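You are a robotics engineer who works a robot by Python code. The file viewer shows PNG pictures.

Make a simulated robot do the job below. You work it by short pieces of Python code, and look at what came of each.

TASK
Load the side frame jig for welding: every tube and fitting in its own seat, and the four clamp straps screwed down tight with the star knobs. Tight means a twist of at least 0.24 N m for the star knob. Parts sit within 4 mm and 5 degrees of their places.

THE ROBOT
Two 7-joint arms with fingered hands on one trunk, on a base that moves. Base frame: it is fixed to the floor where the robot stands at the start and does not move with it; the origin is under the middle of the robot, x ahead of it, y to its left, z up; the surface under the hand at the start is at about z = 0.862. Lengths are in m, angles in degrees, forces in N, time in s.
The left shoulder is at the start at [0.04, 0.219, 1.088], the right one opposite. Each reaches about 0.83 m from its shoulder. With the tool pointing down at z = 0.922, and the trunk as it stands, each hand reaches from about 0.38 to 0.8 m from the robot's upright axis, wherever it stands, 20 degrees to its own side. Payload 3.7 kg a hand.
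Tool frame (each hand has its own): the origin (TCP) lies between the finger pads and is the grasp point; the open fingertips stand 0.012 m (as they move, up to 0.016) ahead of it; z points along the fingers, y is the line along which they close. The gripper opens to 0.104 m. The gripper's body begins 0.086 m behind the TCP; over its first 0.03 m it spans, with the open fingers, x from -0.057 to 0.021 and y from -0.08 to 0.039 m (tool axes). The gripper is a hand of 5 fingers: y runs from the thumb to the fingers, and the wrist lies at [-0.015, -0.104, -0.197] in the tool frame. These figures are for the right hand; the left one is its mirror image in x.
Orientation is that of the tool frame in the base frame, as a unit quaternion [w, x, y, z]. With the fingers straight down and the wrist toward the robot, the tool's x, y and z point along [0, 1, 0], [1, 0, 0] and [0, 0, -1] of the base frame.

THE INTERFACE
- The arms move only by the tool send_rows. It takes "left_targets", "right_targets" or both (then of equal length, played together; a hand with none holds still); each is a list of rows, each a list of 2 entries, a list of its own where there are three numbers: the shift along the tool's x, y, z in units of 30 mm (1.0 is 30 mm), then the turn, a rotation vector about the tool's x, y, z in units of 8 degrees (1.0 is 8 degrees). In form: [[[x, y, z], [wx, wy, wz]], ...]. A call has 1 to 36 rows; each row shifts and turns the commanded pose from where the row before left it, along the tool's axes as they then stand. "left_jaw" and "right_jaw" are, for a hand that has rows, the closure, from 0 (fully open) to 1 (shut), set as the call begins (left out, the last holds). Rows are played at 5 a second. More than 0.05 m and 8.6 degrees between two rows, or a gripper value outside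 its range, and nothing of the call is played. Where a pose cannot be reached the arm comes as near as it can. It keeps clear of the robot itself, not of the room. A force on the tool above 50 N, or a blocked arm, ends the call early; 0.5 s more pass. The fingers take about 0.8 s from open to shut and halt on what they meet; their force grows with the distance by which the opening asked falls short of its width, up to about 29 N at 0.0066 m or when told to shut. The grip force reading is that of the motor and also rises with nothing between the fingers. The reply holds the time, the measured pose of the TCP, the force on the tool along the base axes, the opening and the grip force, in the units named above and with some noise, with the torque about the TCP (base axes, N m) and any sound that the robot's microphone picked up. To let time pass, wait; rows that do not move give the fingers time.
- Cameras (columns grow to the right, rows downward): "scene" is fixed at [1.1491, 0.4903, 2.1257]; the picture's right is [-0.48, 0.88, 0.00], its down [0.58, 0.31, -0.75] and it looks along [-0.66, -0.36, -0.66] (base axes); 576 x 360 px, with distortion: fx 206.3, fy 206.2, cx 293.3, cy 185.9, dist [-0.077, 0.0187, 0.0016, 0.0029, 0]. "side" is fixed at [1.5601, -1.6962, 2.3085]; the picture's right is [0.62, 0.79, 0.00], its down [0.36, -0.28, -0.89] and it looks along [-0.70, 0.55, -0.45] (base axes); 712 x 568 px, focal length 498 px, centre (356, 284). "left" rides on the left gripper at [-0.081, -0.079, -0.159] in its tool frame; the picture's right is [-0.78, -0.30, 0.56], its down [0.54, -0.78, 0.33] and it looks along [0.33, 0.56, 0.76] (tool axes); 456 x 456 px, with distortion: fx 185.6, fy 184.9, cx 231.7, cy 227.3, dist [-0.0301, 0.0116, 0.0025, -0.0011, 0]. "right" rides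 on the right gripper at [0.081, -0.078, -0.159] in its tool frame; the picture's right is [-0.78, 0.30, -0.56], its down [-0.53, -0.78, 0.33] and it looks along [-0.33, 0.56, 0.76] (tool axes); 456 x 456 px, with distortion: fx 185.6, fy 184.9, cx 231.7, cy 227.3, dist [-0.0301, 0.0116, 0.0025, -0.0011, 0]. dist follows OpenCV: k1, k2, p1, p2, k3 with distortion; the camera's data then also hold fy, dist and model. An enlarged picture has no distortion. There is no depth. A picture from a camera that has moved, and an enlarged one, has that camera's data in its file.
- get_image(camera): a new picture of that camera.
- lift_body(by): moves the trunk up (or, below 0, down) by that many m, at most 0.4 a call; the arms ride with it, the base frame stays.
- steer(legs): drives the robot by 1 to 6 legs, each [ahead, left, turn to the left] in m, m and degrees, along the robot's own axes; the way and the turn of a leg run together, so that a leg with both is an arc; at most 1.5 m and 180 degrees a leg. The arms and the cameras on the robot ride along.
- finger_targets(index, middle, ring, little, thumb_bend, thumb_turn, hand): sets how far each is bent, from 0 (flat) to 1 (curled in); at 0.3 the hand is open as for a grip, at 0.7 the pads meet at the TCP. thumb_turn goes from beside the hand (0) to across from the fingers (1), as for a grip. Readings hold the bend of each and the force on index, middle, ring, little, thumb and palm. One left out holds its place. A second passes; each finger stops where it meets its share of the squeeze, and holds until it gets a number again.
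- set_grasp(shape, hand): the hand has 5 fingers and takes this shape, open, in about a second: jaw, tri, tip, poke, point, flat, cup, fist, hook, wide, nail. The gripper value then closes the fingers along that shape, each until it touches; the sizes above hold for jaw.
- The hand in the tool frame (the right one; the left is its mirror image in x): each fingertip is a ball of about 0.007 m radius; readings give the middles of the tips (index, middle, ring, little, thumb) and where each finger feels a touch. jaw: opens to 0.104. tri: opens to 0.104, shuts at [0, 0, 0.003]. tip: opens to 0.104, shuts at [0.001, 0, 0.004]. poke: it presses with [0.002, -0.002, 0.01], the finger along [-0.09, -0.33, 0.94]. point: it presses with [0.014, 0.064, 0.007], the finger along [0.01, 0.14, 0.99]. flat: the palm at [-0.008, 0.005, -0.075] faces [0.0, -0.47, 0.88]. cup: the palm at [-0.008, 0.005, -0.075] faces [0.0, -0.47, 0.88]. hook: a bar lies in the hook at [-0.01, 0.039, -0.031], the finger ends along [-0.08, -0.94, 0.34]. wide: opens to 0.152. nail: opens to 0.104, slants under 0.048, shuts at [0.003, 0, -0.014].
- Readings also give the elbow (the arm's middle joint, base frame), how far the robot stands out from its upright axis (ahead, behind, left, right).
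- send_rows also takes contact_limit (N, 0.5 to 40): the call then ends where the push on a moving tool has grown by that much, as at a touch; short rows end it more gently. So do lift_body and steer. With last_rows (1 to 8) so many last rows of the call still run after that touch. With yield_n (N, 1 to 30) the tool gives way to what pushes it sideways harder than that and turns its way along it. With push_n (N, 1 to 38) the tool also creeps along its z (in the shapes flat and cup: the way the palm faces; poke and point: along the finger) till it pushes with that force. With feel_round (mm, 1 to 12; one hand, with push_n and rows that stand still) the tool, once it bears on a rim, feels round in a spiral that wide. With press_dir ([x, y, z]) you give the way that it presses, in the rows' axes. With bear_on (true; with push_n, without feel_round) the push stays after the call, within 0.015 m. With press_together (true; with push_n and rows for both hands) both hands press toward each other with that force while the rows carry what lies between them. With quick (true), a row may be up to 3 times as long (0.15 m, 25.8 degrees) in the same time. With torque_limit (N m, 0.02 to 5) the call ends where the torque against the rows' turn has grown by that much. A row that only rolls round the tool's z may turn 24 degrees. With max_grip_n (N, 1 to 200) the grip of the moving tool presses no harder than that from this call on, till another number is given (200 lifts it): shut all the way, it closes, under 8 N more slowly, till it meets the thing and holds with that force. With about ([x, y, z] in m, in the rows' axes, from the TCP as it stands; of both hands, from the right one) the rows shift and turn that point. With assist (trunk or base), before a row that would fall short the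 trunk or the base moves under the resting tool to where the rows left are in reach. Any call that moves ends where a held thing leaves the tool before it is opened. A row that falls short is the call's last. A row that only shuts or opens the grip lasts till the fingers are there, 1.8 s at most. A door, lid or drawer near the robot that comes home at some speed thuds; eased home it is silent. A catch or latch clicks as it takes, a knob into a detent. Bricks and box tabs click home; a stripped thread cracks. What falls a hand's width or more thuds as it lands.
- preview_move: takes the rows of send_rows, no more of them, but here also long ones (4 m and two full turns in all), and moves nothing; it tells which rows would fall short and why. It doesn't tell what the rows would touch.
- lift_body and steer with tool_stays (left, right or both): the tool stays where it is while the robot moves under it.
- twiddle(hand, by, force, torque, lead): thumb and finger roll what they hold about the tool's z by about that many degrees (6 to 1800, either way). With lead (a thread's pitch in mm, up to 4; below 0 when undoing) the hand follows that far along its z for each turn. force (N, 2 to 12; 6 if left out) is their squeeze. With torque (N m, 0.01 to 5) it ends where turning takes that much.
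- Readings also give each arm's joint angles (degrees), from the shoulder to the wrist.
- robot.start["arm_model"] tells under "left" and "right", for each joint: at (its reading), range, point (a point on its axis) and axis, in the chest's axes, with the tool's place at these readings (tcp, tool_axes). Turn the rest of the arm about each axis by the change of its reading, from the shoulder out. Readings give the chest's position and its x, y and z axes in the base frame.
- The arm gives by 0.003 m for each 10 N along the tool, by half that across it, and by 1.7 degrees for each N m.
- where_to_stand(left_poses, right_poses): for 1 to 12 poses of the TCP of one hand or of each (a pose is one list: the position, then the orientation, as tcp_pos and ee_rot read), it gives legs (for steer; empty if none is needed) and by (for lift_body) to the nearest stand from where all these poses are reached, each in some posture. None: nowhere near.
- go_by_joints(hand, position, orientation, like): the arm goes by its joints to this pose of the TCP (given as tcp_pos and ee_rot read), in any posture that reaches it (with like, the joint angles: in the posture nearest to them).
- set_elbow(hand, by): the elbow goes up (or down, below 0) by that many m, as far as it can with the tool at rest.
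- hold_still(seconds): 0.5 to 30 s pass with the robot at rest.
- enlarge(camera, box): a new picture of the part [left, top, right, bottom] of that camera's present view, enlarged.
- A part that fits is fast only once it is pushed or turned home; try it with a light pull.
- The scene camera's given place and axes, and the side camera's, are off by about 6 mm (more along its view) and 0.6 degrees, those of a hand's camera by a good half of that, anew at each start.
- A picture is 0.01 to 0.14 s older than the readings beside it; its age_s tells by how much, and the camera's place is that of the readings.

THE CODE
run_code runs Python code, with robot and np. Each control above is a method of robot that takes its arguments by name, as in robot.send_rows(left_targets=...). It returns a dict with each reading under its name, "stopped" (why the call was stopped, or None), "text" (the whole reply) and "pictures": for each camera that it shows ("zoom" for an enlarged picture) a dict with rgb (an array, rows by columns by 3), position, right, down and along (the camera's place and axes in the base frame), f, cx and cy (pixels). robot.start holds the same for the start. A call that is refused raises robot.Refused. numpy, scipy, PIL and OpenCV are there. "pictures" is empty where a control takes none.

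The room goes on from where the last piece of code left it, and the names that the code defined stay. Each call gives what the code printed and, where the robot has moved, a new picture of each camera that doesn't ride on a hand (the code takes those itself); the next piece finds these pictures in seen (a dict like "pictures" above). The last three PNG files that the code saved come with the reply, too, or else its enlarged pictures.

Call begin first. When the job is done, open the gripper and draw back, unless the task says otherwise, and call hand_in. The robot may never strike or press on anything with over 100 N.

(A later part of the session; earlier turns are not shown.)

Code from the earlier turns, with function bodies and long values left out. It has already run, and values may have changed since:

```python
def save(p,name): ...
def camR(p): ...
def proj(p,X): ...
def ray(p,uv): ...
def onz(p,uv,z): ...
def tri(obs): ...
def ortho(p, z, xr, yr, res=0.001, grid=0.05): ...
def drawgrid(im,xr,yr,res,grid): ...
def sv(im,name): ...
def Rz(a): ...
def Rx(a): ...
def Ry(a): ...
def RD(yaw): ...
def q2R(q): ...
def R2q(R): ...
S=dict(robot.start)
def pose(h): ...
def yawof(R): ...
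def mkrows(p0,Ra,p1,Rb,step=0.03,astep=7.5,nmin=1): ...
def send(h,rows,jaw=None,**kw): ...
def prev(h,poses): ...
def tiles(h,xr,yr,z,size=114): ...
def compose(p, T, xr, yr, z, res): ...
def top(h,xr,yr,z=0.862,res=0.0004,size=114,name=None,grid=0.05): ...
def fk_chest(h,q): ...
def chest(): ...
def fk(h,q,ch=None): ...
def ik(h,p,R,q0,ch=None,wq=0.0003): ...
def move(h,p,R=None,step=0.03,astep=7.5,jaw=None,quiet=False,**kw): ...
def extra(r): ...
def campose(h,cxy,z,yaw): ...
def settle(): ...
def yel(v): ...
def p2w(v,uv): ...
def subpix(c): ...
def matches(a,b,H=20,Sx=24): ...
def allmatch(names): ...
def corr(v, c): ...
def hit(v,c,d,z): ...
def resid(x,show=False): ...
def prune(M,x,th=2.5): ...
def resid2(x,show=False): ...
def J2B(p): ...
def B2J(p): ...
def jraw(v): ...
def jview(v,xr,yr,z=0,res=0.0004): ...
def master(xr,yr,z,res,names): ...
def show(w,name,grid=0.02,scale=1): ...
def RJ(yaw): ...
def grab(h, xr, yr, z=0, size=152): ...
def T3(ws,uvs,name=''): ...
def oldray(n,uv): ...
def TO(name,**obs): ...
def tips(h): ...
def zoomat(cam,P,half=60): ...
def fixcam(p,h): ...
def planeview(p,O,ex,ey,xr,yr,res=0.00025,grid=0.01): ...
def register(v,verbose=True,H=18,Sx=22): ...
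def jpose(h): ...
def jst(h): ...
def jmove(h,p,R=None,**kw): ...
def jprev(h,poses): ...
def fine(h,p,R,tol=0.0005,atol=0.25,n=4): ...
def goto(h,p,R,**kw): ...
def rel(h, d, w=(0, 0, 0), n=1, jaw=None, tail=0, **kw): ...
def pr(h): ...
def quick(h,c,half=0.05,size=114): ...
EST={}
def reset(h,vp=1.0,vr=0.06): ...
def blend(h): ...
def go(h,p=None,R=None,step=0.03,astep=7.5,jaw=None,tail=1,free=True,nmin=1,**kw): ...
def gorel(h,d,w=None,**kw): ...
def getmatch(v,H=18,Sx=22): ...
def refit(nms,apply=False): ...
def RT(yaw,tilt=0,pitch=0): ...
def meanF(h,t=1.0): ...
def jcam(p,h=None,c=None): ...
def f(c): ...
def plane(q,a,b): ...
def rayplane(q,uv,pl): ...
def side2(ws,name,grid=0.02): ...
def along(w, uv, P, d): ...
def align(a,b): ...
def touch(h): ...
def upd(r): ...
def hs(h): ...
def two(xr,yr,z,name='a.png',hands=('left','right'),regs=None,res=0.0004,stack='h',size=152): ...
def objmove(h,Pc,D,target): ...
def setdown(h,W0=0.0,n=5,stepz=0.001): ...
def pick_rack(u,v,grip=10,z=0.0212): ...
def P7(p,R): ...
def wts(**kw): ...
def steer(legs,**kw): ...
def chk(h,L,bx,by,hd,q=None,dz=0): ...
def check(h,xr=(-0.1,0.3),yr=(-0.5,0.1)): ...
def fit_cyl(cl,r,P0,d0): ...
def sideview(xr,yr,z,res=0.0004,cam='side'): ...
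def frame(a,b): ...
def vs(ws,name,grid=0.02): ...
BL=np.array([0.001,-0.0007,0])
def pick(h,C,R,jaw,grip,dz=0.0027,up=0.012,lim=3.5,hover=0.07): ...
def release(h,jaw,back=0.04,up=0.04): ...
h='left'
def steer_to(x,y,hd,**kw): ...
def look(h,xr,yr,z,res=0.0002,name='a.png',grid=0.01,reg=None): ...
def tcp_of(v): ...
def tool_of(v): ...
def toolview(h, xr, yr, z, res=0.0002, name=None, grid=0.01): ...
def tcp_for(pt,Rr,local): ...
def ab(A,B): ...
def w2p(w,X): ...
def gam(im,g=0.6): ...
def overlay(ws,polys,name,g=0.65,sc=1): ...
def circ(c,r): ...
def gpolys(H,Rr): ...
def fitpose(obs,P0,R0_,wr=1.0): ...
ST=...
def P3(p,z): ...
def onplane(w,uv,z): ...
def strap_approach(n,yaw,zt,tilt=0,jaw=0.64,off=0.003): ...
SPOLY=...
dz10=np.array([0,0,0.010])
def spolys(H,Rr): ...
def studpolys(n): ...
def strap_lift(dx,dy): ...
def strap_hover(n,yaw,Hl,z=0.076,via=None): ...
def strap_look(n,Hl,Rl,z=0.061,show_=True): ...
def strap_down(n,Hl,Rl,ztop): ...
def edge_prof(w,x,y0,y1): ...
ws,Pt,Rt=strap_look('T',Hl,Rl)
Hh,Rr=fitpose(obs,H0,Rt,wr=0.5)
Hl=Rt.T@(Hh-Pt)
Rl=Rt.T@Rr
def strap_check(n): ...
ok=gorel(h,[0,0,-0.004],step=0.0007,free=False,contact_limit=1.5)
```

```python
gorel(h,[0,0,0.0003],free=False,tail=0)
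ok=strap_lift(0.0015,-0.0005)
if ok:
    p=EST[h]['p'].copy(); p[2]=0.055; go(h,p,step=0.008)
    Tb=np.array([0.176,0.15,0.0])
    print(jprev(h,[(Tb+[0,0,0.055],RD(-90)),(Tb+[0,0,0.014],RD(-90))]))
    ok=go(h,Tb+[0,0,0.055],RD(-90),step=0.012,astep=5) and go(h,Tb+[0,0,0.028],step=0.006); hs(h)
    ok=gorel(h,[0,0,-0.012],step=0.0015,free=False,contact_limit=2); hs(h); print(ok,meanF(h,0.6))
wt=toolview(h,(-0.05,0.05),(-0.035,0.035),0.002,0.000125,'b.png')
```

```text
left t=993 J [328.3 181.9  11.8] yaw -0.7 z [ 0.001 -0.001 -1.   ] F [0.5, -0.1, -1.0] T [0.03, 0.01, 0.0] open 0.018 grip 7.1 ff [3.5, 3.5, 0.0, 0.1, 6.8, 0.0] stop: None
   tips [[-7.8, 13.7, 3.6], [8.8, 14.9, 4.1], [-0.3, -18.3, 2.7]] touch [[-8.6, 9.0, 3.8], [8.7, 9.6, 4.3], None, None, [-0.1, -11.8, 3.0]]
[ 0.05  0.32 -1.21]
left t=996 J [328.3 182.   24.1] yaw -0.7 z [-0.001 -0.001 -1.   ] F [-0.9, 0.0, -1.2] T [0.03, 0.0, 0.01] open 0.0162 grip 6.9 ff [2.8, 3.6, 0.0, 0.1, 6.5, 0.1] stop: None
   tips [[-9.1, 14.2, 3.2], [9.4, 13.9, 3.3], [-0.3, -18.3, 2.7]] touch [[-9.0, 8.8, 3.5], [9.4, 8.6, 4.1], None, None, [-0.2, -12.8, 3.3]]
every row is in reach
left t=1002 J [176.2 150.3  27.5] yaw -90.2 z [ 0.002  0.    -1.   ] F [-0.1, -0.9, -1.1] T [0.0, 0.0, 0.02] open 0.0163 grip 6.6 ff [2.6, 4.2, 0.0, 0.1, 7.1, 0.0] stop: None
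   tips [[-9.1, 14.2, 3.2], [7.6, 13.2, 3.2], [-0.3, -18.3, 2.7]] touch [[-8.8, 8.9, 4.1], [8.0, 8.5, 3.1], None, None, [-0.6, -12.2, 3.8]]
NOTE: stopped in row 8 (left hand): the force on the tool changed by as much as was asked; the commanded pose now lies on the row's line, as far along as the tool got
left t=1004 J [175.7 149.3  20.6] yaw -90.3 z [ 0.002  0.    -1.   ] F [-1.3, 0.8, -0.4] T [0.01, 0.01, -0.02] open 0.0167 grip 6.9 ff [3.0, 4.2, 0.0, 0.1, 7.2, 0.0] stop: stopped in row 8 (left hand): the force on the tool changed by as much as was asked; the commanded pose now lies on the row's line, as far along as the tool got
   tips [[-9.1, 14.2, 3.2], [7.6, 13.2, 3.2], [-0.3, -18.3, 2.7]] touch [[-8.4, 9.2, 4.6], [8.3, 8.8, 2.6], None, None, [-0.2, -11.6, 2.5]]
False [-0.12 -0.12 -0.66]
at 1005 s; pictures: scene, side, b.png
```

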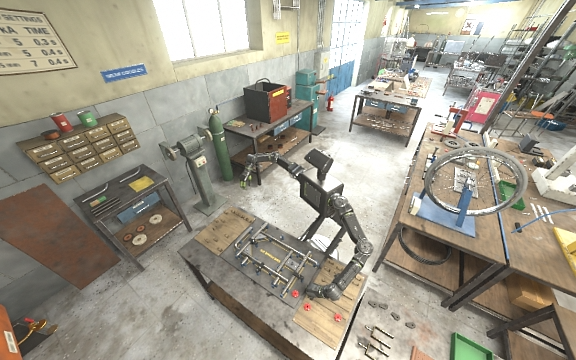

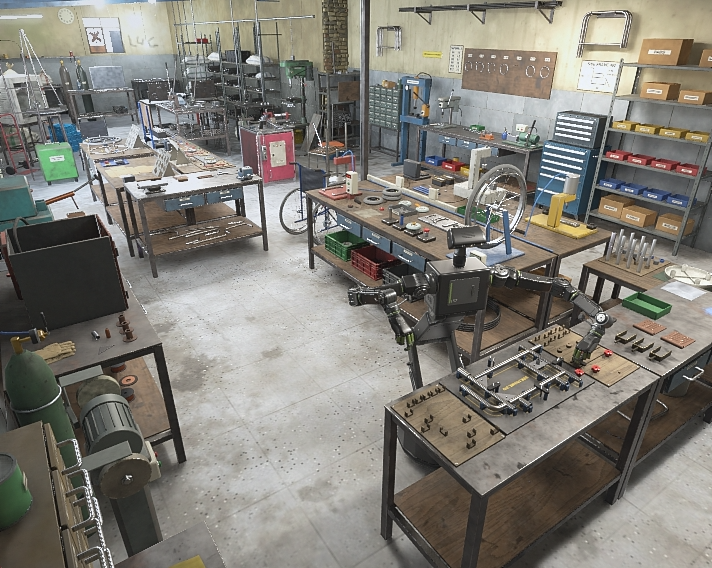

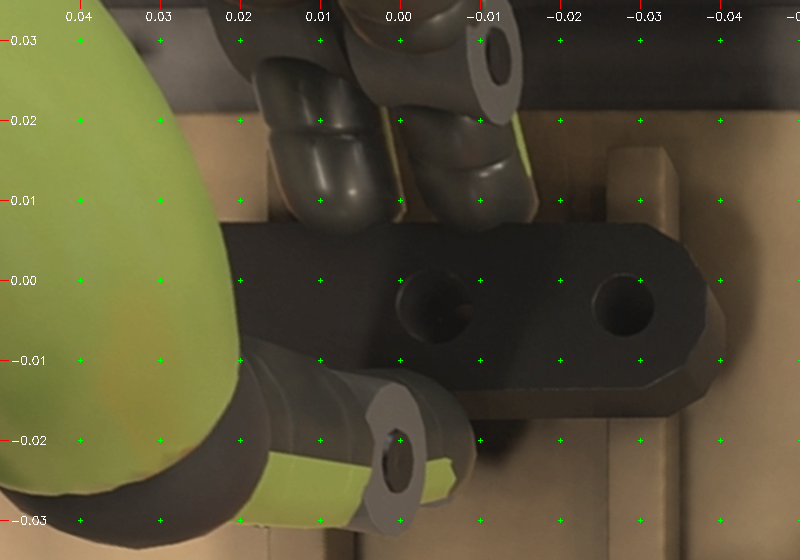

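```python
setdown(h,0.0,n=3,stepz=0.0007); go(h,jaw=0.68,tail=3); hs(h)
p=EST[h]['p'].copy(); p[2]=0.0148; print(go(h,p+EST[h]['R']@np.array([0,-0.001,0]),step=0.002,contact_limit=2,free=False)); hs(h)
wt=toolview(h,(-0.05,0.05),(-0.035,0.035),0.0,0.000125,'b.png')
if strap_lift(0,0):
    Hl=np.array([-0.004,-0.0005,0.0005]); Rl=Rz(180)
    strap_hover('B',-91,Hl,z=0.077); ws,Pt,Rt=strap_look('B',Hl,Rl)
```

```text
setdown 0 [-0.21  0.08 -0.57]
left t=1007 J [175.2 149.6  20.6] yaw -90.2 z [ 0.002  0.    -1.   ] F [0.5, 0.2, -0.4] T [0.0, -0.01, -0.01] open 0.0337 grip 0.0 ff [0.0, 0.1, 0.0, 0.0, 0.0, 0.0] stop: None
   tips [[-8.7, 23.2, 4.1], [8.5, 24.3, 4.1], [-0.2, -25.0, 2.7]] touch [None, None, None, None, None]
True
left t=1008 J [174.7 150.8  13.2] yaw -90.2 z [ 0.002  0.    -1.   ] F [0.6, -0.7, -0.4] T [-0.01, 0.01, -0.02] open 0.0337 grip 0.1 ff [0.0, 0.1, 0.0, 0.0, 0.1, 0.0] stop: None
   tips [[-8.7, 23.2, 4.1], [8.5, 24.3, 4.1], [-0.2, -25.0, 2.7]] touch [None, None, None, None, None]
left t=1012 J [174.7 150.8  13.5] yaw -90.2 z [ 0.002  0.    -1.   ] F [0.0, -0.2, 0.0] T [-0.05, 0.03, -0.05] open 0.0153 grip 6.9 ff [3.7, 3.6, 0.0, 0.0, 7.2, 0.1] stop: None
   tips [[-8.2, 15.9, 4.8], [7.8, 16.1, 3.8], [0.3, -17.2, 2.6]] touch [[-8.1, 11.0, 4.1], [8.2, 10.9, 3.8], None, None, [0.3, -11.7, 3.1]]
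[-0.27 -0.05 -0.86]
left t=1014 J [176.3 150.8  26.6] yaw -90.2 z [ 0.002  0.    -1.   ] F [-0.6, -0.1, -1.0] T [0.05, 0.0, 0.0] open 0.0152 grip 7.1 ff [3.5, 3.6, 0.0, 0.0, 7.1, 0.1] stop: None
   tips [[-8.2, 15.9, 4.8], [7.8, 16.1, 3.8], [0.3, -17.2, 2.6]] touch [[-8.0, 11.3, 3.8], [8.0, 10.1, 4.0], None, None, [-0.1, -11.0, 3.4]]
every row is in reach
left t=1022 J [ -25.9 -227.7   77. ] yaw -90.7 z [ 0.004  0.002 -1.   ] F [1.0, -0.1, -1.5] T [-0.02, 0.0, -0.02] open 0.0182 grip 6.9 ff [3.9, 2.9, 0.0, 0.1, 6.7, 0.0] stop: None
   tips [[-8.3, 14.3, 3.3], [9.5, 16.6, 3.8], [0.3, -17.2, 2.6]] touch [[-9.0, 10.3, 3.1], [8.5, 10.7, 5.0], None, None, [0.3, -11.0, 3.0]]
register n=33 apparent-true mm [ 0.4  -1.13] rms after 0.07 dc [ 0.87  0.23 -1.32 -0.   -0.02  0.01]
cams [-0.1058 -0.1473  0.2353] [ 1.1991 -1.844   1.4485]
tool [-0.0262 -0.2268  0.0768] -90.67833260820389 hole [-0.0302 -0.2263  0.0763] 89.32166739179613 stud (-0.028, -0.2276)
at 1022 s; pictures: scene, side, b.png, a.png
```

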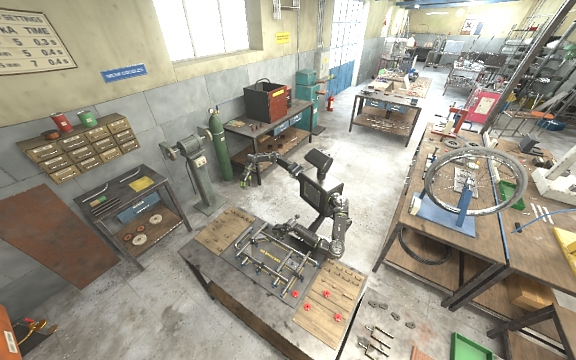

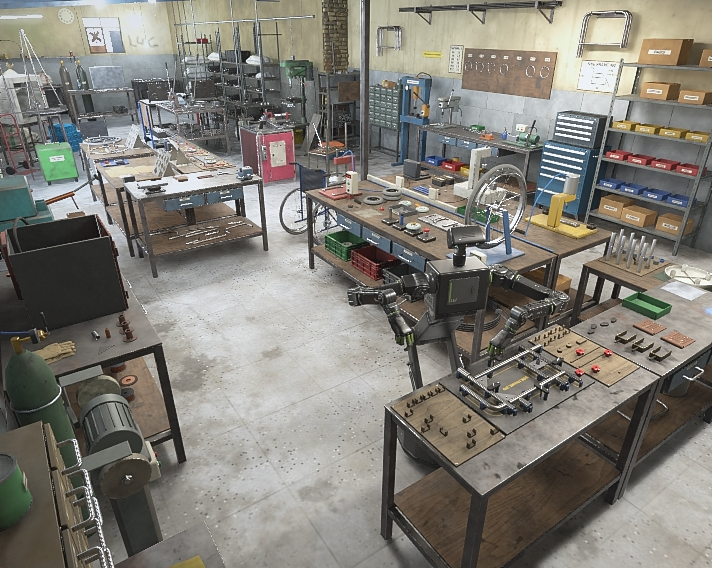

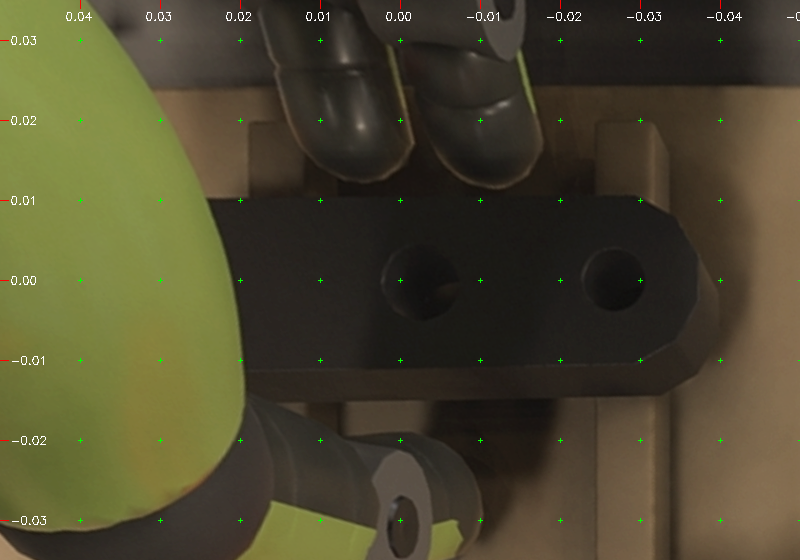

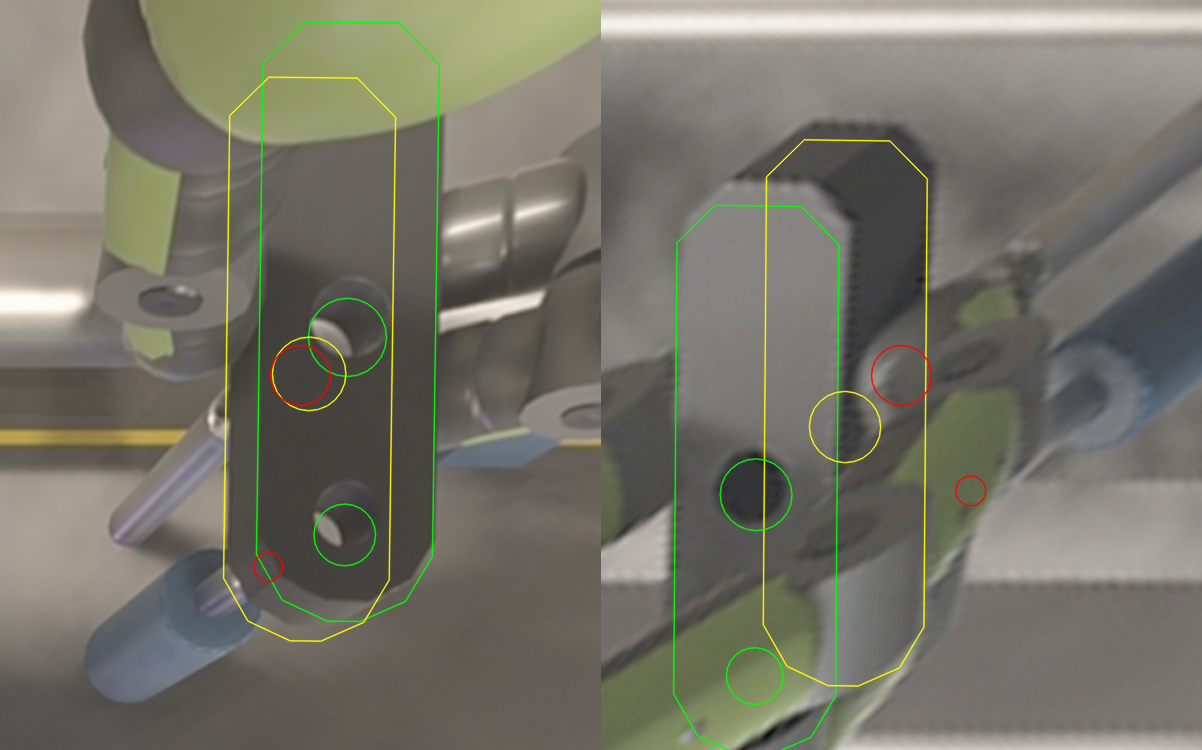

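```python
k=1/1.2; H0=Pt+Rt@Hl; R0_=Rt@Rl
obs=[(ws[0],[0,0,0],np.array((351,315))*k),(ws[0],[0.024,0,0],np.array((345,511))*k),(ws[1],[0,0,0],np.array((153,487))*k)]
print([ (w2p(ws[1],H0+R0_@g)[0]*1.2).round() for g in SPOLY[[0,1]]])
obs+=[(ws[1],SPOLY[1],np.array((125,182))*k),(ws[1],SPOLY[0],np.array((211,182))*k),(ws[1],SPOLY[1]+dz10,np.array((211,122))*k),(ws[1],SPOLY[0]+dz10,np.array((299,122))*k)]
Hh,Rr=fitpose(obs,H0,R0_,wr=0.5); print(Hh,Hh+Rr@dz10,yawof(Rr),Rr[:,2])
Hl=Rt.T@(Hh-Pt); Rl=Rt.T@Rr; print(Hl)
gorel(h,[0,0,0.035],step=0.01)
ws=look(h,(-0.075,0.0),(-0.265,-0.185),0.055,res=0.000125,reg=((-0.05,0.26),(-0.43,0.0)))
overlay(ws,studpolys('B'),'a.png',g=0.7)
```

```text
[array([200., 206.]), array([114., 205.])]
fit [ 2.2  -0.06  0.62 -1.26  2.08  0.88] res [-0.1  0.2  0.4  0.1 -0.5 -0.7 -0.1  0.2  0.2  0.3  0.1 -0.2  0.  -0. ]
[-0.028  -0.2263  0.0769] [-0.0283 -0.2261  0.0669] 88.4377030352035 [-0.032   0.0205 -0.9993]
[-0.0018 -0.0005 -0.0001]
register n=28 apparent-true mm [ 1.04 -0.8 ] rms after 0.07 dc [ 1.08 -0.23 -1.35  0.01 -0.01 -0.02]
cams [-0.1055 -0.1481  0.2711] [ 1.1991 -1.844   1.4485]
at 1024 s; pictures: scene, side, a.png
```

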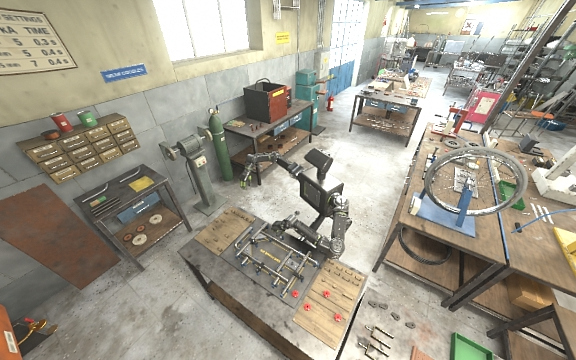

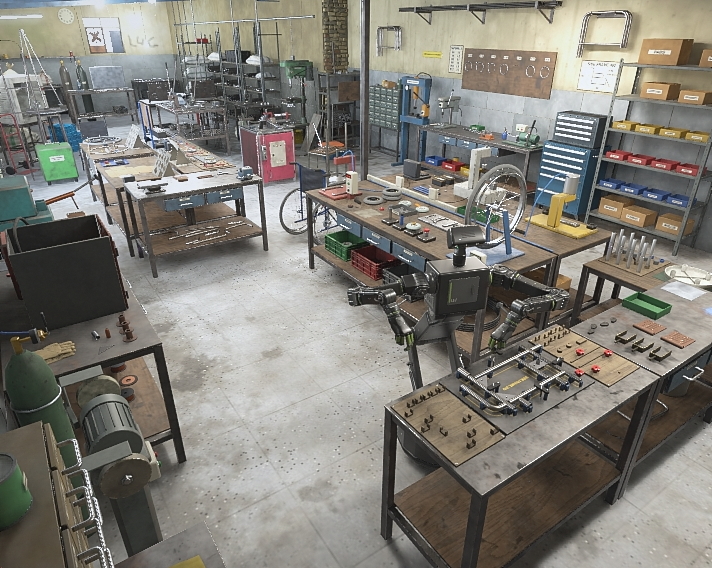

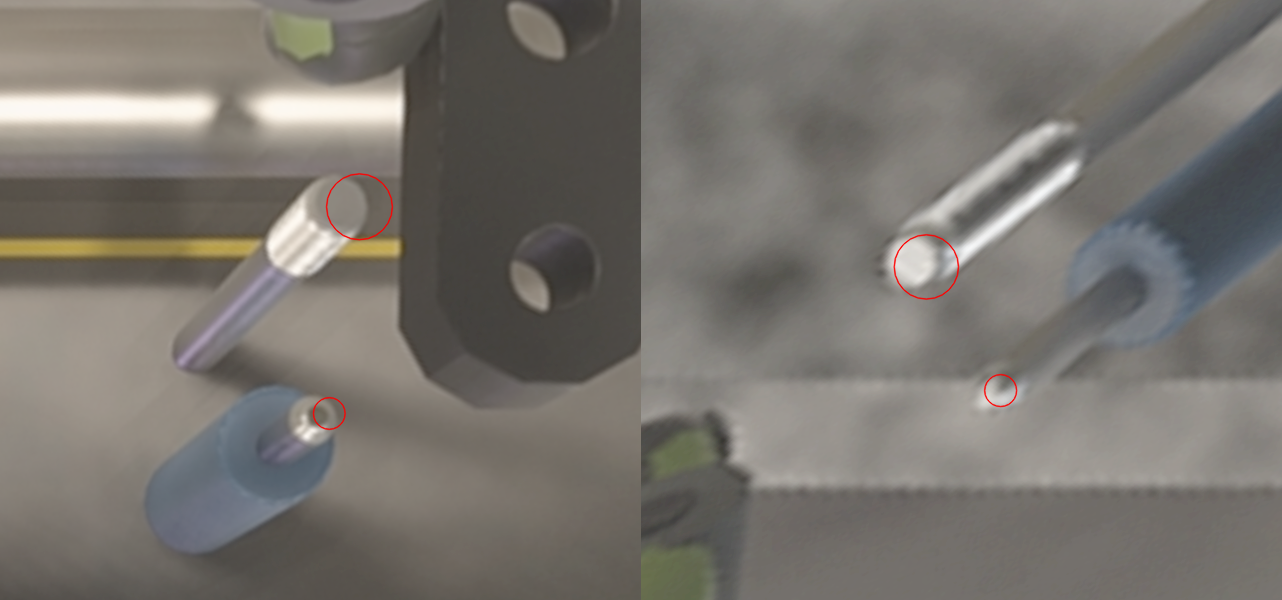

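```python
s_=T3(ws,[(340,205),(277,262)],'stud'); e_=T3(ws,[(319,413),(356,395)],'heel')
print(onplane(ws[0],(340,205),0.061),onplane(ws[0],(319,413),0.0525),onplane(ws[0],(277,445),0.038))
ST['B']=((-0.0278,-0.2255),(-0.0516,-0.2255))
Pt,Rt=tool_of(ws[0]['v']); Hh=Pt+Rt@Hl; Rr=Rt@Rl; Hb=Hh+Rr@dz10*0.7
d=np.r_[np.array(ST['B'][0])-Hb[:2],0.0745-Hh[2]]; dy=90-yawof(Rr); print(d,dy)
gorel(h,d,w=[0,0,dy],step=0.008); hs(h)
ws,Pt,Rt=strap_look('B',Hl,Rl)
```

```text
stud       [ -27.8 -225.7   60.4] res [0.3 0.3]
heel       [ -51.4 -226.1   52.3] res [0.5 0.5]
[-0.0278 -0.2253  0.061 ] [-0.051  -0.2258  0.0525] [-0.0517 -0.2253  0.038 ]
[ 0.      0.0013 -0.0382] 1.4996763727097289
left t=1025 J [ -25.3 -226.9   74.3] yaw -89.4 z [-0.     0.002 -1.   ] F [0.4, -0.7, -1.3] T [0.0, 0.01, -0.02] open 0.0152 grip 7.4 ff [3.8, 2.8, 0.1, 0.1, 6.8, 0.0] stop: None
   tips [[-8.8, 14.9, 4.1], [8.1, 15.4, 4.9], [-0.5, -16.7, 4.2]] touch [[-9.4, 9.7, 4.3], [7.4, 10.6, 3.9], None, None, [-0.6, -10.5, 3.5]]
register n=32 apparent-true mm [ 0.54 -1.21] rms after 0.07 dc [ 0.78  0.68 -0.27 -0.05  0.    0.03]
cams [-0.1071 -0.1503  0.2327] [ 1.1991 -1.844   1.4485]
tool [-0.026  -0.2265  0.0733] -89.17611289258572 hole [-0.0278 -0.2261  0.0734] 89.94572261555018 stud (-0.0278, -0.2255)
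at 1025 s; pictures: scene, side, a.png
```

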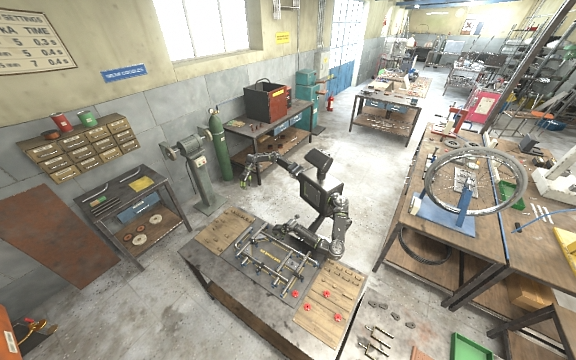

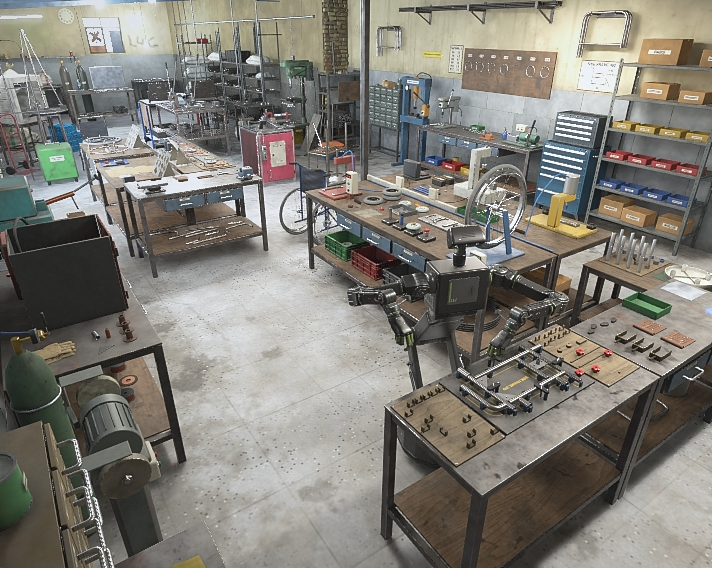

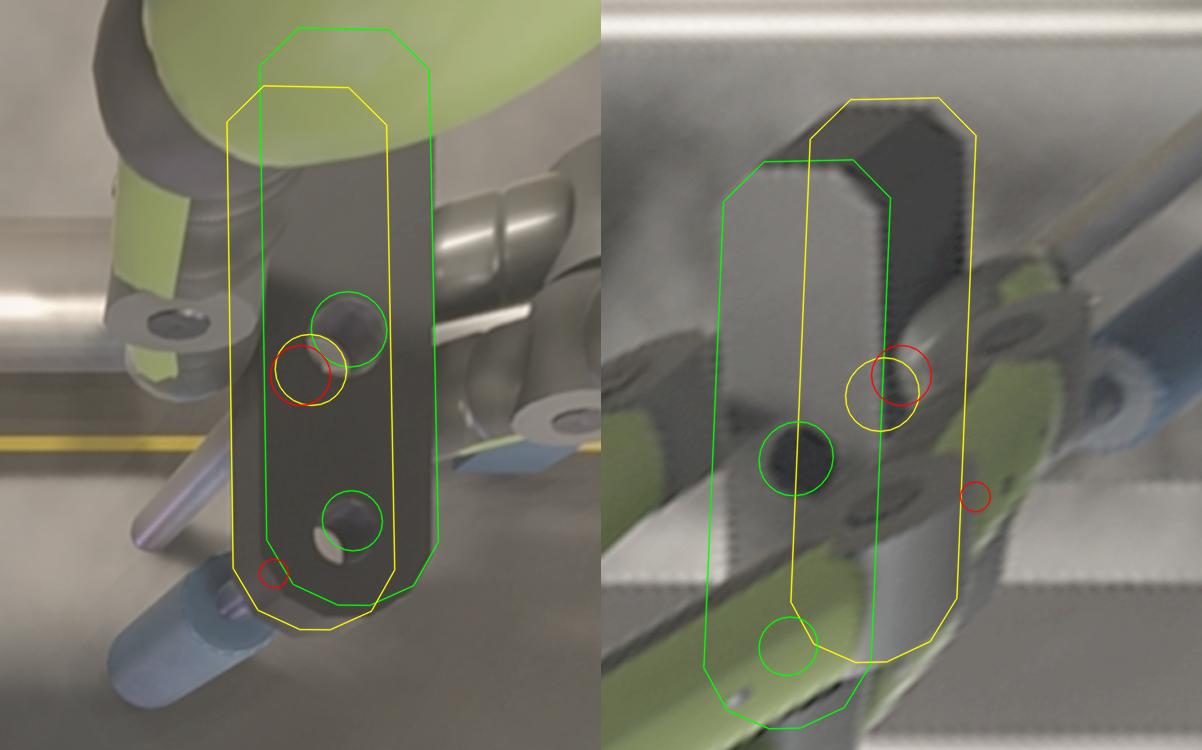

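```python
gorel(h,[0.0005,0.0005,0],free=False,tail=0); Hl=np.array([-0.0024,-0.0005,0.0004]); Rl=Rz(180)
print(strap_down('B',Hl,Rl,0.073))
```

```text
left t=1030 J [ -25.9 -226.5   47.5] yaw -89.4 z [ 0.002  0.002 -1.   ] F [-0.4, 0.0, -0.2] T [0.02, 0.02, 0.0] open 0.0153 grip 7.2 ff [3.4, 3.5, 0.1, 0.0, 7.2, 0.1] stop: None
   tips [[-8.8, 14.9, 4.1], [8.1, 15.4, 4.9], [-0.5, -16.7, 4.2]] touch [[-9.5, 10.0, 4.0], [8.4, 10.8, 3.4], None, None, [0.7, -10.9, 4.4]]
True [-0.25  0.64  1.11]
NOTE: stopped in row 3 (left hand): the force on the tool changed by as much as was asked; the commanded pose now lies on the row's line, as far along as the tool got
False [-0.3   1.01  1.09]
left t=1032 J [ -25.7 -226.5   47.5] yaw -89.4 z [-0.     0.002 -1.   ] F [0.6, 0.5, 0.8] T [0.0, 0.0, 0.02] open 0.0154 grip 7.5 ff [3.6, 2.8, 0.0, 0.0, 7.5, 0.0] stop: None
   tips [[-8.8, 14.9, 4.1], [8.7, 16.3, 3.8], [-0.4, -16.9, 2.9]] touch [[-8.4, 9.5, 4.8], [9.6, 11.0, 4.1], None, None, [0.2, -11.2, 3.6]]
top z 0.04708962296315351
left t=1034 J [ -25.7 -226.7   47.2] yaw -89.4 z [-0.     0.002 -1.   ] F [0.4, 0.0, 0.8] T [0.02, 0.03, 0.0] open 0.0358 grip 0.0 ff [0.0, 0.0, 0.0, 0.0, 0.0, 0.1] stop: None
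   tips [[-8.2, 25.7, 4.5], [9.0, 25.2, 4.6], [-0.8, -24.6, 3.5]] touch [None, None, None, None, None]
register n=26 apparent-true mm [ 1.24 -1.48] rms after 0.06 dc [ 1.37  0.11 -2.16  0.03  0.02  0.02]
cams [-0.0869 -0.149   0.2625] [ 1.1991 -1.844   1.4485]
True
at 1036 s; pictures: scene, side, a.png
```

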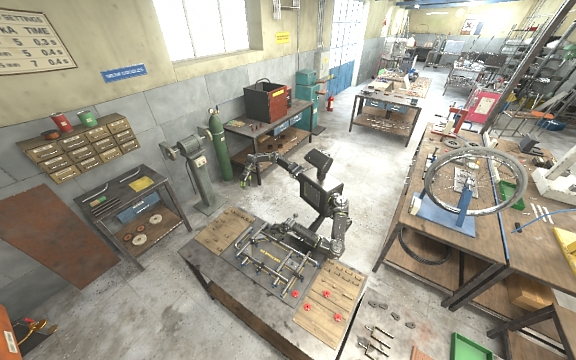

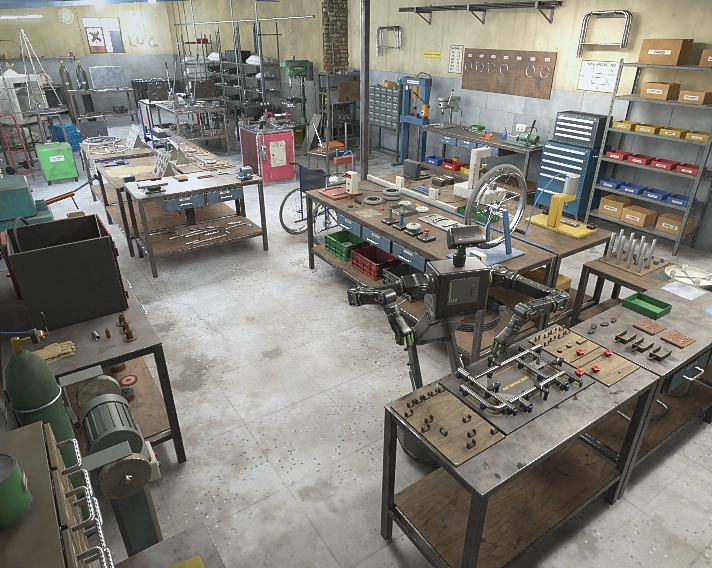

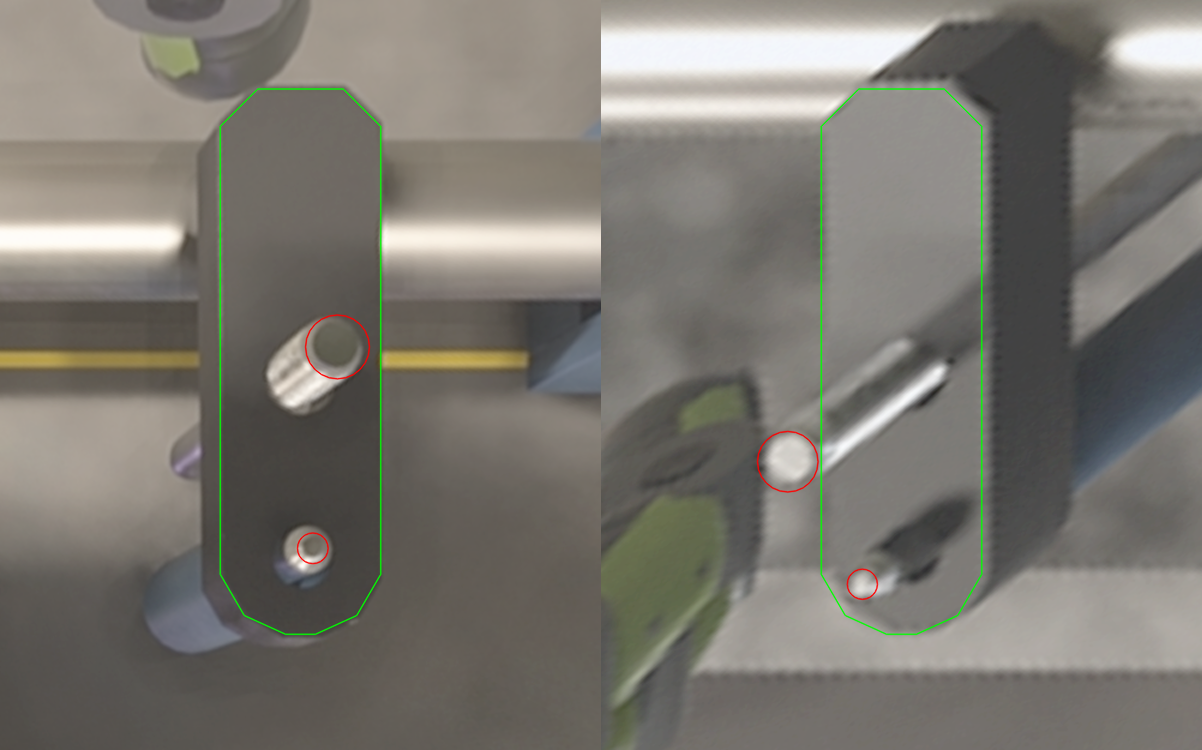

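```python
go(h,[0.05,-0.15,0.12],RD(-45),tail=0); print(go(h,[0.234,0.061,0.075],RD(0)))
upd(robot.set_grasp(shape='tip',hand='left')); go(h,jaw=0.52,tail=2); hs(h)
ws=look(h,(0.19,0.28),(0.015,0.105),0.027,res=0.00016,reg=((-0.05,0.26),(-0.2,0.05)))
```

```text
True
left t=1043 J [235.4  61.6  75.2] yaw -0.4 z [-0.003 -0.003 -1.   ] F [-0.5, -1.5, -0.5] T [-0.01, 0.0, 0.01] open 0.0497 grip 0.0 ff [0.0, 0.0, 0.1, 0.1, 0.1, 0.0] stop: None
   tips [[-0.4, 32.3, 3.4], [9.6, -3.8, -46.8], [0.8, -32.7, 3.0]] touch [None, None, None, None, None]
register: too few 0
cams [ 0.158  -0.0196  0.2333] [ 1.1991 -1.844   1.4485]
at 1043 s; pictures: scene, side, a.png
```

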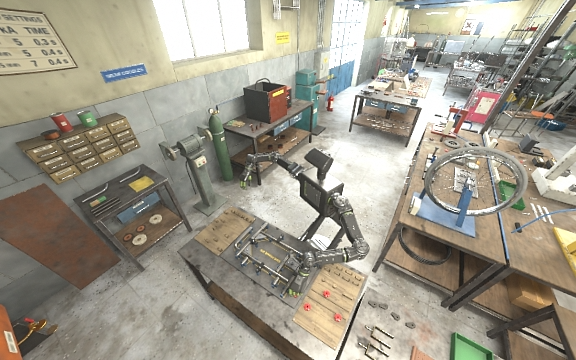

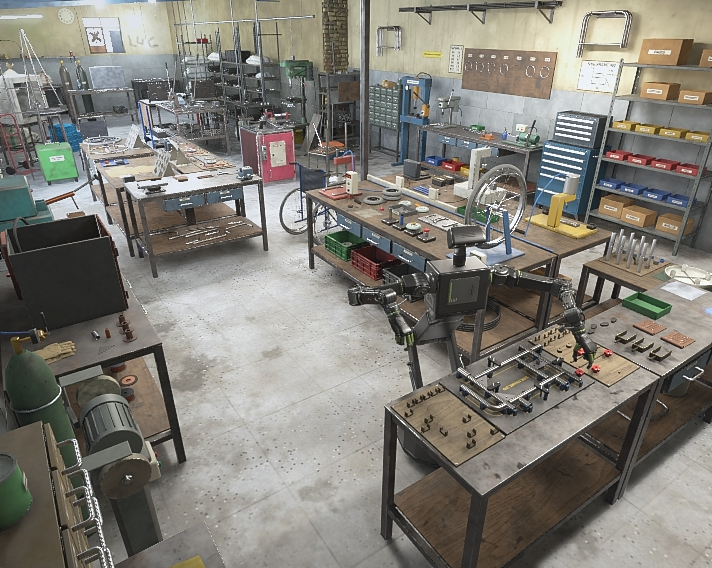

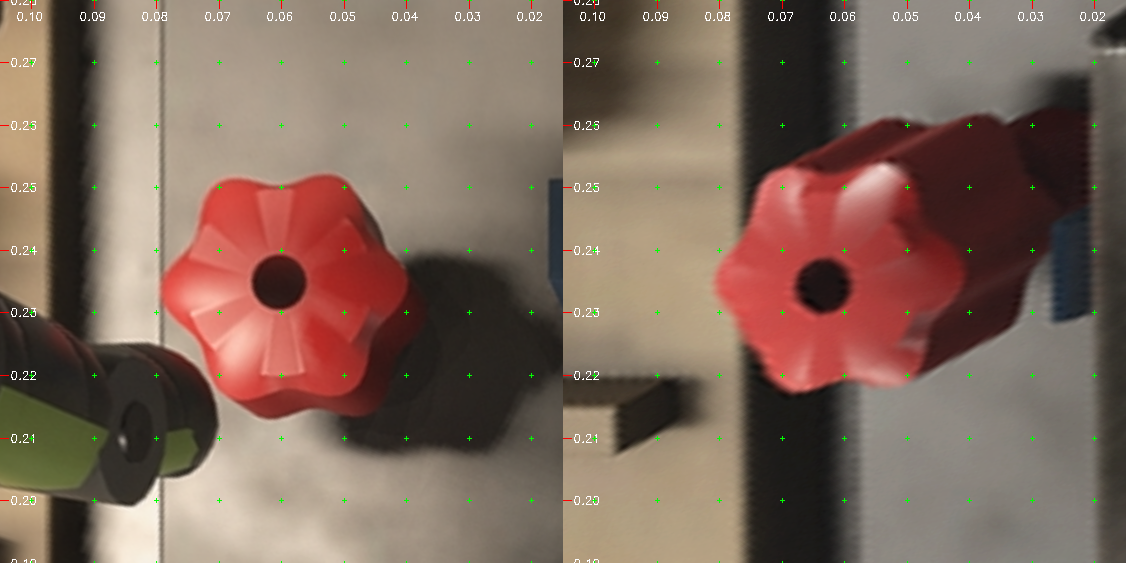

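```python
X=T3(ws,[(279,282),(260,286)],'K3 top')
T_=np.array([0.235,0.0607,0.025])
go(h,T_+[0,0,0.02],RD(2),step=0.01); print(go(h,T_,step=0.003,contact_limit=2.5)); hs(h)
wt=toolview(h,(-0.04,0.04),(-0.04,0.04),-0.0035,0.000125,'b.png')
for n in 'LTBR':
    c=P3(ST[n][0],0.075); print(n); chk('left',[(c,RD(y)) for y in (0,40,80,40,0,-40,-80,-120)],*S['robot x, y, heading'])
```

```text
K3 top     [235.   60.5  28.4] res [0.8 0.8]
True
left t=1046 J [235.9  60.6  24.4] yaw 1.9 z [ 0.004  0.004 -1.   ] F [-0.6, 0.3, -0.2] T [-0.02, 0.02, -0.01] open 0.0497 grip 0.1 ff [0.0, 0.0, 0.1, 0.1, 0.0, 0.0] stop: None
   tips [[-0.4, 32.3, 3.4], [9.6, -3.8, -46.8], [0.8, -32.7, 3.0]] touch [None, None, None, None, None]
L
   [0.14  0.028 0.075] [ 72.  70. -73. 118.  50. -78.  70.] err 0.000 elbow [0.4  0.53 1.12]
   [0.14  0.028 0.075] [  75.   57.  -76.  112.   48. -108.  107.] err 0.000 elbow [0.44 0.47 1.11]
   [0.14  0.028 0.075] [  93.   46.  -99.   95.   72. -114.  146.] err 0.000 elbow [0.47 0.41 1.17]
   [0.14  0.028 0.075] [ 100.   56. -108.  112.   59.  -96.  116.] err 0.000 elbow [0.45 0.47 1.19]
   [0.14  0.028 0.075] [ 102.   70. -109.  118.   54.  -70.   77.] err 0.000 elbow [0.4  0.53 1.18]
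   [0.14  0.028 0.075] [ 100.   77. -107.  110.   79.  -47.   18.] err 0.000 elbow [0.38 0.56 1.17]
   [0.14  0.028 0.075] [ 102.   71. -110.   92.  122.  -54.  -51.] err 0.000 elbow [0.4  0.53 1.18]
   [0.14  0.028 0.075] [  96.   58. -104.   72.  133.  -82.  -92.] err 0.000 elbow [0.45 0.48 1.17]
T
   [ 0.228 -0.205  0.075] [ 84.  25. -84.  75.  49. -80.  73.] err 0.000 elbow [0.49 0.3  1.13]
   [ 0.228 -0.205  0.075] [  85.   10.  -84.   55.   47. -100.  101.] err 0.000 elbow [0.48 0.22 1.13]
   [ 0.228 -0.205  0.075] [  88.  -13.  -92.    8.   58. -103.  117.] err 0.133 elbow [0.42 0.11 1.15]
   [ 0.228 -0.205  0.075] [ 89.  10. -94.  55.  56. -96. 105.] err 0.000 elbow [0.48 0.22 1.15]
   [ 0.228 -0.205  0.075] [ 90.  25. -95.  75.  55. -75.  77.] err 0.000 elbow [0.49 0.3  1.16]
   [ 0.228 -0.205  0.075] [ 90.  33. -95.  75.  75. -52.  29.] err 0.000 elbow [0.49 0.34 1.16]
   [ 0.228 -0.205  0.075] [ 91.  28. -99.  54. 120. -55. -43.] err 0.000 elbow [0.49 0.32 1.16]
   [ 0.228 -0.205  0.075] [ 87.   6. -83.   8. 119. -90. -98.] err 0.156 elbow [0.47 0.2  1.15]
B
   [-0.028 -0.226  0.075] [  80.   19.  -86.  121.   49. -113.  113.] err 0.000 elbow [0.48 0.27 1.11]
   [-0.028 -0.226  0.075] [  95.    8.  -99.  105.   77. -114.  155.] err 0.000 elbow [0.47 0.21 1.18]
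   [-0.028 -0.226  0.075] [ 121.  -10. -133.   87.  127.  -88.  171.] err 0.000 elbow [0.39 0.14 1.3 ]
   [-0.028 -0.226  0.075] [ 127.   -7. -130.  105.  105.  -76.  154.] err 0.000 elbow [0.39 0.16 1.33]
   [-0.028 -0.226  0.075] [ 131.    0. -133.  121.   78.  -61.  138.] err 0.000 elbow [0.4  0.2  1.35]
   [-0.028 -0.226  0.075] [ 132.   12. -140.  128.   51.  -39.  115.] err 0.000 elbow [0.42 0.27 1.36]
   [-0.028 -0.226  0.075] [ 132.   19. -146.  120.   70.   -7.   52.] err 0.000 elbow [0.43 0.31 1.35]
   [-0.028 -0.226  0.075] [ 127.   17. -146.  104.    1.   32.   88.] err 0.000 elbow [0.44 0.29 1.33]
R
   [ 0.1   -0.367  0.075] [ 82.  -1. -83.  70.  43. -93.  88.] err 0.000 elbow [0.45 0.16 1.12]
   [ 0.1   -0.367  0.075] [  84.  -19.  -82.   38.   44. -107.  111.] err 0.000 elbow [0.39 0.08 1.13]
   [ 0.1   -0.367  0.075] [  88.  -22.  -90.   25.   67. -112.  142.] err 0.369 elbow [0.38 0.07 1.15]
   [ 0.1   -0.367  0.075] [  90.  -19.  -97.   38.   62. -102.  114.] err 0.000 elbow [0.39 0.08 1.15]
   [ 0.1   -0.367  0.075] [  98.   -2. -107.   70.   66.  -79.   98.] err 0.000 elbow [0.45 0.16 1.19]
   [ 0.1   -0.367  0.075] [  97.   10. -105.   79.   67.  -56.   61.] err 0.000 elbow [0.48 0.22 1.19]
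   [ 0.1   -0.367  0.075] [  94.   13. -102.   69.  102.  -44.   -7.] err 0.000 elbow [0.48 0.23 1.17]
   [ 0.1   -0.367  0.075] [ 86.  -0. -86.  35. 119. -75. -70.] err 0.000 elbow [0.46 0.17 1.14]
at 1047 s; pictures: scene, side, b.png
```

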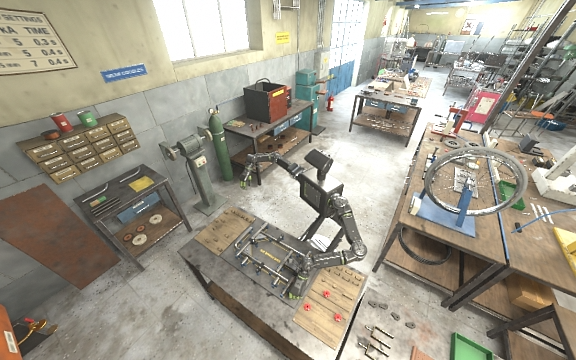

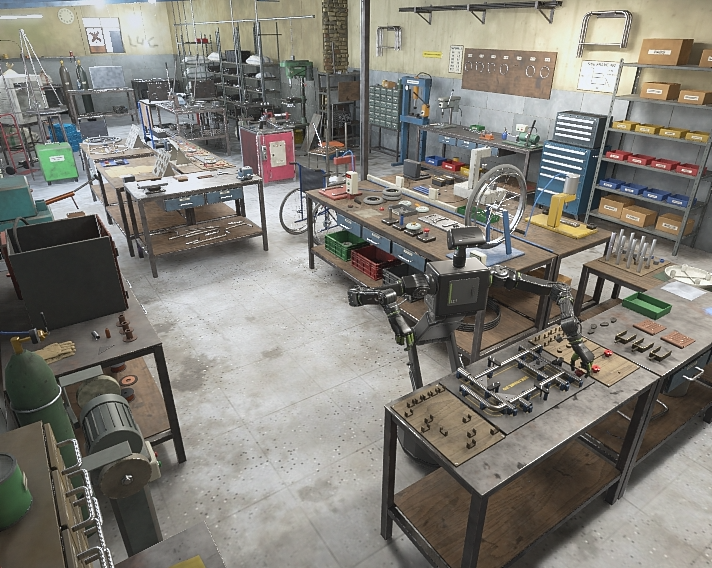

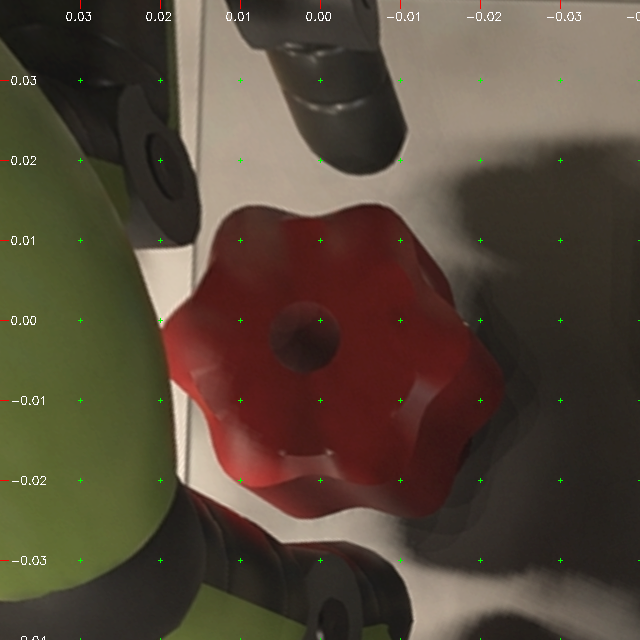

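```python
gorel(h,EST[h]['R']@np.array([0.0017,-0.0017,0]),free=False)
go(h,jaw=0.6,tail=2); go(h,jaw=1,tail=4,max_grip_n=4); hs(h); go(h,jaw=1,tail=2,max_grip_n=6); hs(h)
gorel(h,[0,0,0.012],step=0.003,free=False); print(meanF(h,0.6)); hs(h)
wt=toolview(h,(-0.04,0.04),(-0.04,0.04),-0.0035,0.000125,'b.png')
if 0.024<S['left_opening']<0.036:
    p=EST[h]['p'].copy(); p[2]=0.105; go(h,p,step=0.012)
    Ts=P3(ST['L'][0],0)+BL
    print(jprev(h,[(Ts+[0,0,0.105],RD(50)),(Ts+[0,0,0.085],RD(50))]))
    go(h,Ts+[0,0,0.105],RD(50),step=0.015,astep=6); go(h,Ts+[0,0,0.093],step=0.005); hs(h)
    ws=look(h,(0.10,0.18),(-0.012,0.068),0.061,res=0.00014,reg=((-0.05,0.26),(-0.2,0.05)))
```

```text
left t=1050 J [234.2  61.   25.2] yaw 1.9 z [ 0.004  0.004 -1.   ] F [-0.6, -0.2, -0.3] T [0.02, -0.03, 0.04] open 0.0292 grip 4.3 ff [3.8, 0.0, 0.1, 0.0, 3.5, 0.0] stop: None
   tips [[-0.2, 21.4, 3.7], [9.5, -3.4, -54.1], [-0.3, -22.6, 3.6]] touch [[-0.1, 16.1, 4.3], None, None, None, [-0.9, -17.0, 3.3]]
left t=1051 J [234.2  61.   25.1] yaw 1.9 z [ 0.004  0.004 -1.   ] F [-0.2, -0.2, 0.6] T [-0.03, 0.02, 0.01] open 0.0297 grip 6.3 ff [5.7, 0.1, 0.0, 0.0, 5.8, 0.0] stop: None
   tips [[-0.2, 21.4, 3.7], [9.0, -3.2, -57.9], [-0.3, -22.6, 3.6]] touch [[0.7, 15.1, 3.7], None, None, None, [0.0, -16.9, 2.9]]
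[ 0.16 -0.15  0.09]
left t=1053 J [233.6  61.2  36.9] yaw 1.9 z [ 0.004  0.004 -1.   ] F [1.0, 1.2, -0.5] T [0.02, 0.0, -0.02] open 0.0297 grip 6.1 ff [5.9, 0.1, 0.0, 0.0, 5.8, 0.1] stop: None
   tips [[-0.2, 21.4, 3.7], [8.6, -2.3, -59.4], [-0.3, -22.6, 3.6]] touch [[0.3, 15.6, 4.2], None, None, None, [-0.5, -17.1, 3.0]]
every row is in reach
left t=1058 J [142.5  27.5  91.3] yaw 50.1 z [ 0.001 -0.003 -1.   ] F [0.1, 0.5, -0.3] T [0.01, 0.02, 0.01] open 0.0297 grip 6.2 ff [5.6, 0.1, 0.0, 0.0, 5.7, 0.0] stop: None
   tips [[-0.2, 21.4, 3.7], [8.6, -2.3, -59.4], [-0.3, -22.6, 3.6]] touch [[0.6, 15.8, 4.2], None, None, None, [0.2, -16.8, 2.3]]
register n=6 apparent-true mm [ 0.61 -0.56] rms after 0.03 dc [-1.3  -0.25 -0.34 -0.06 -0.05 -0.03]
cams [ 0.1544 -0.0832  0.2515] [ 1.1991 -1.844   1.4485]
at 1058 s; pictures: scene, side, b.png, a.png
```

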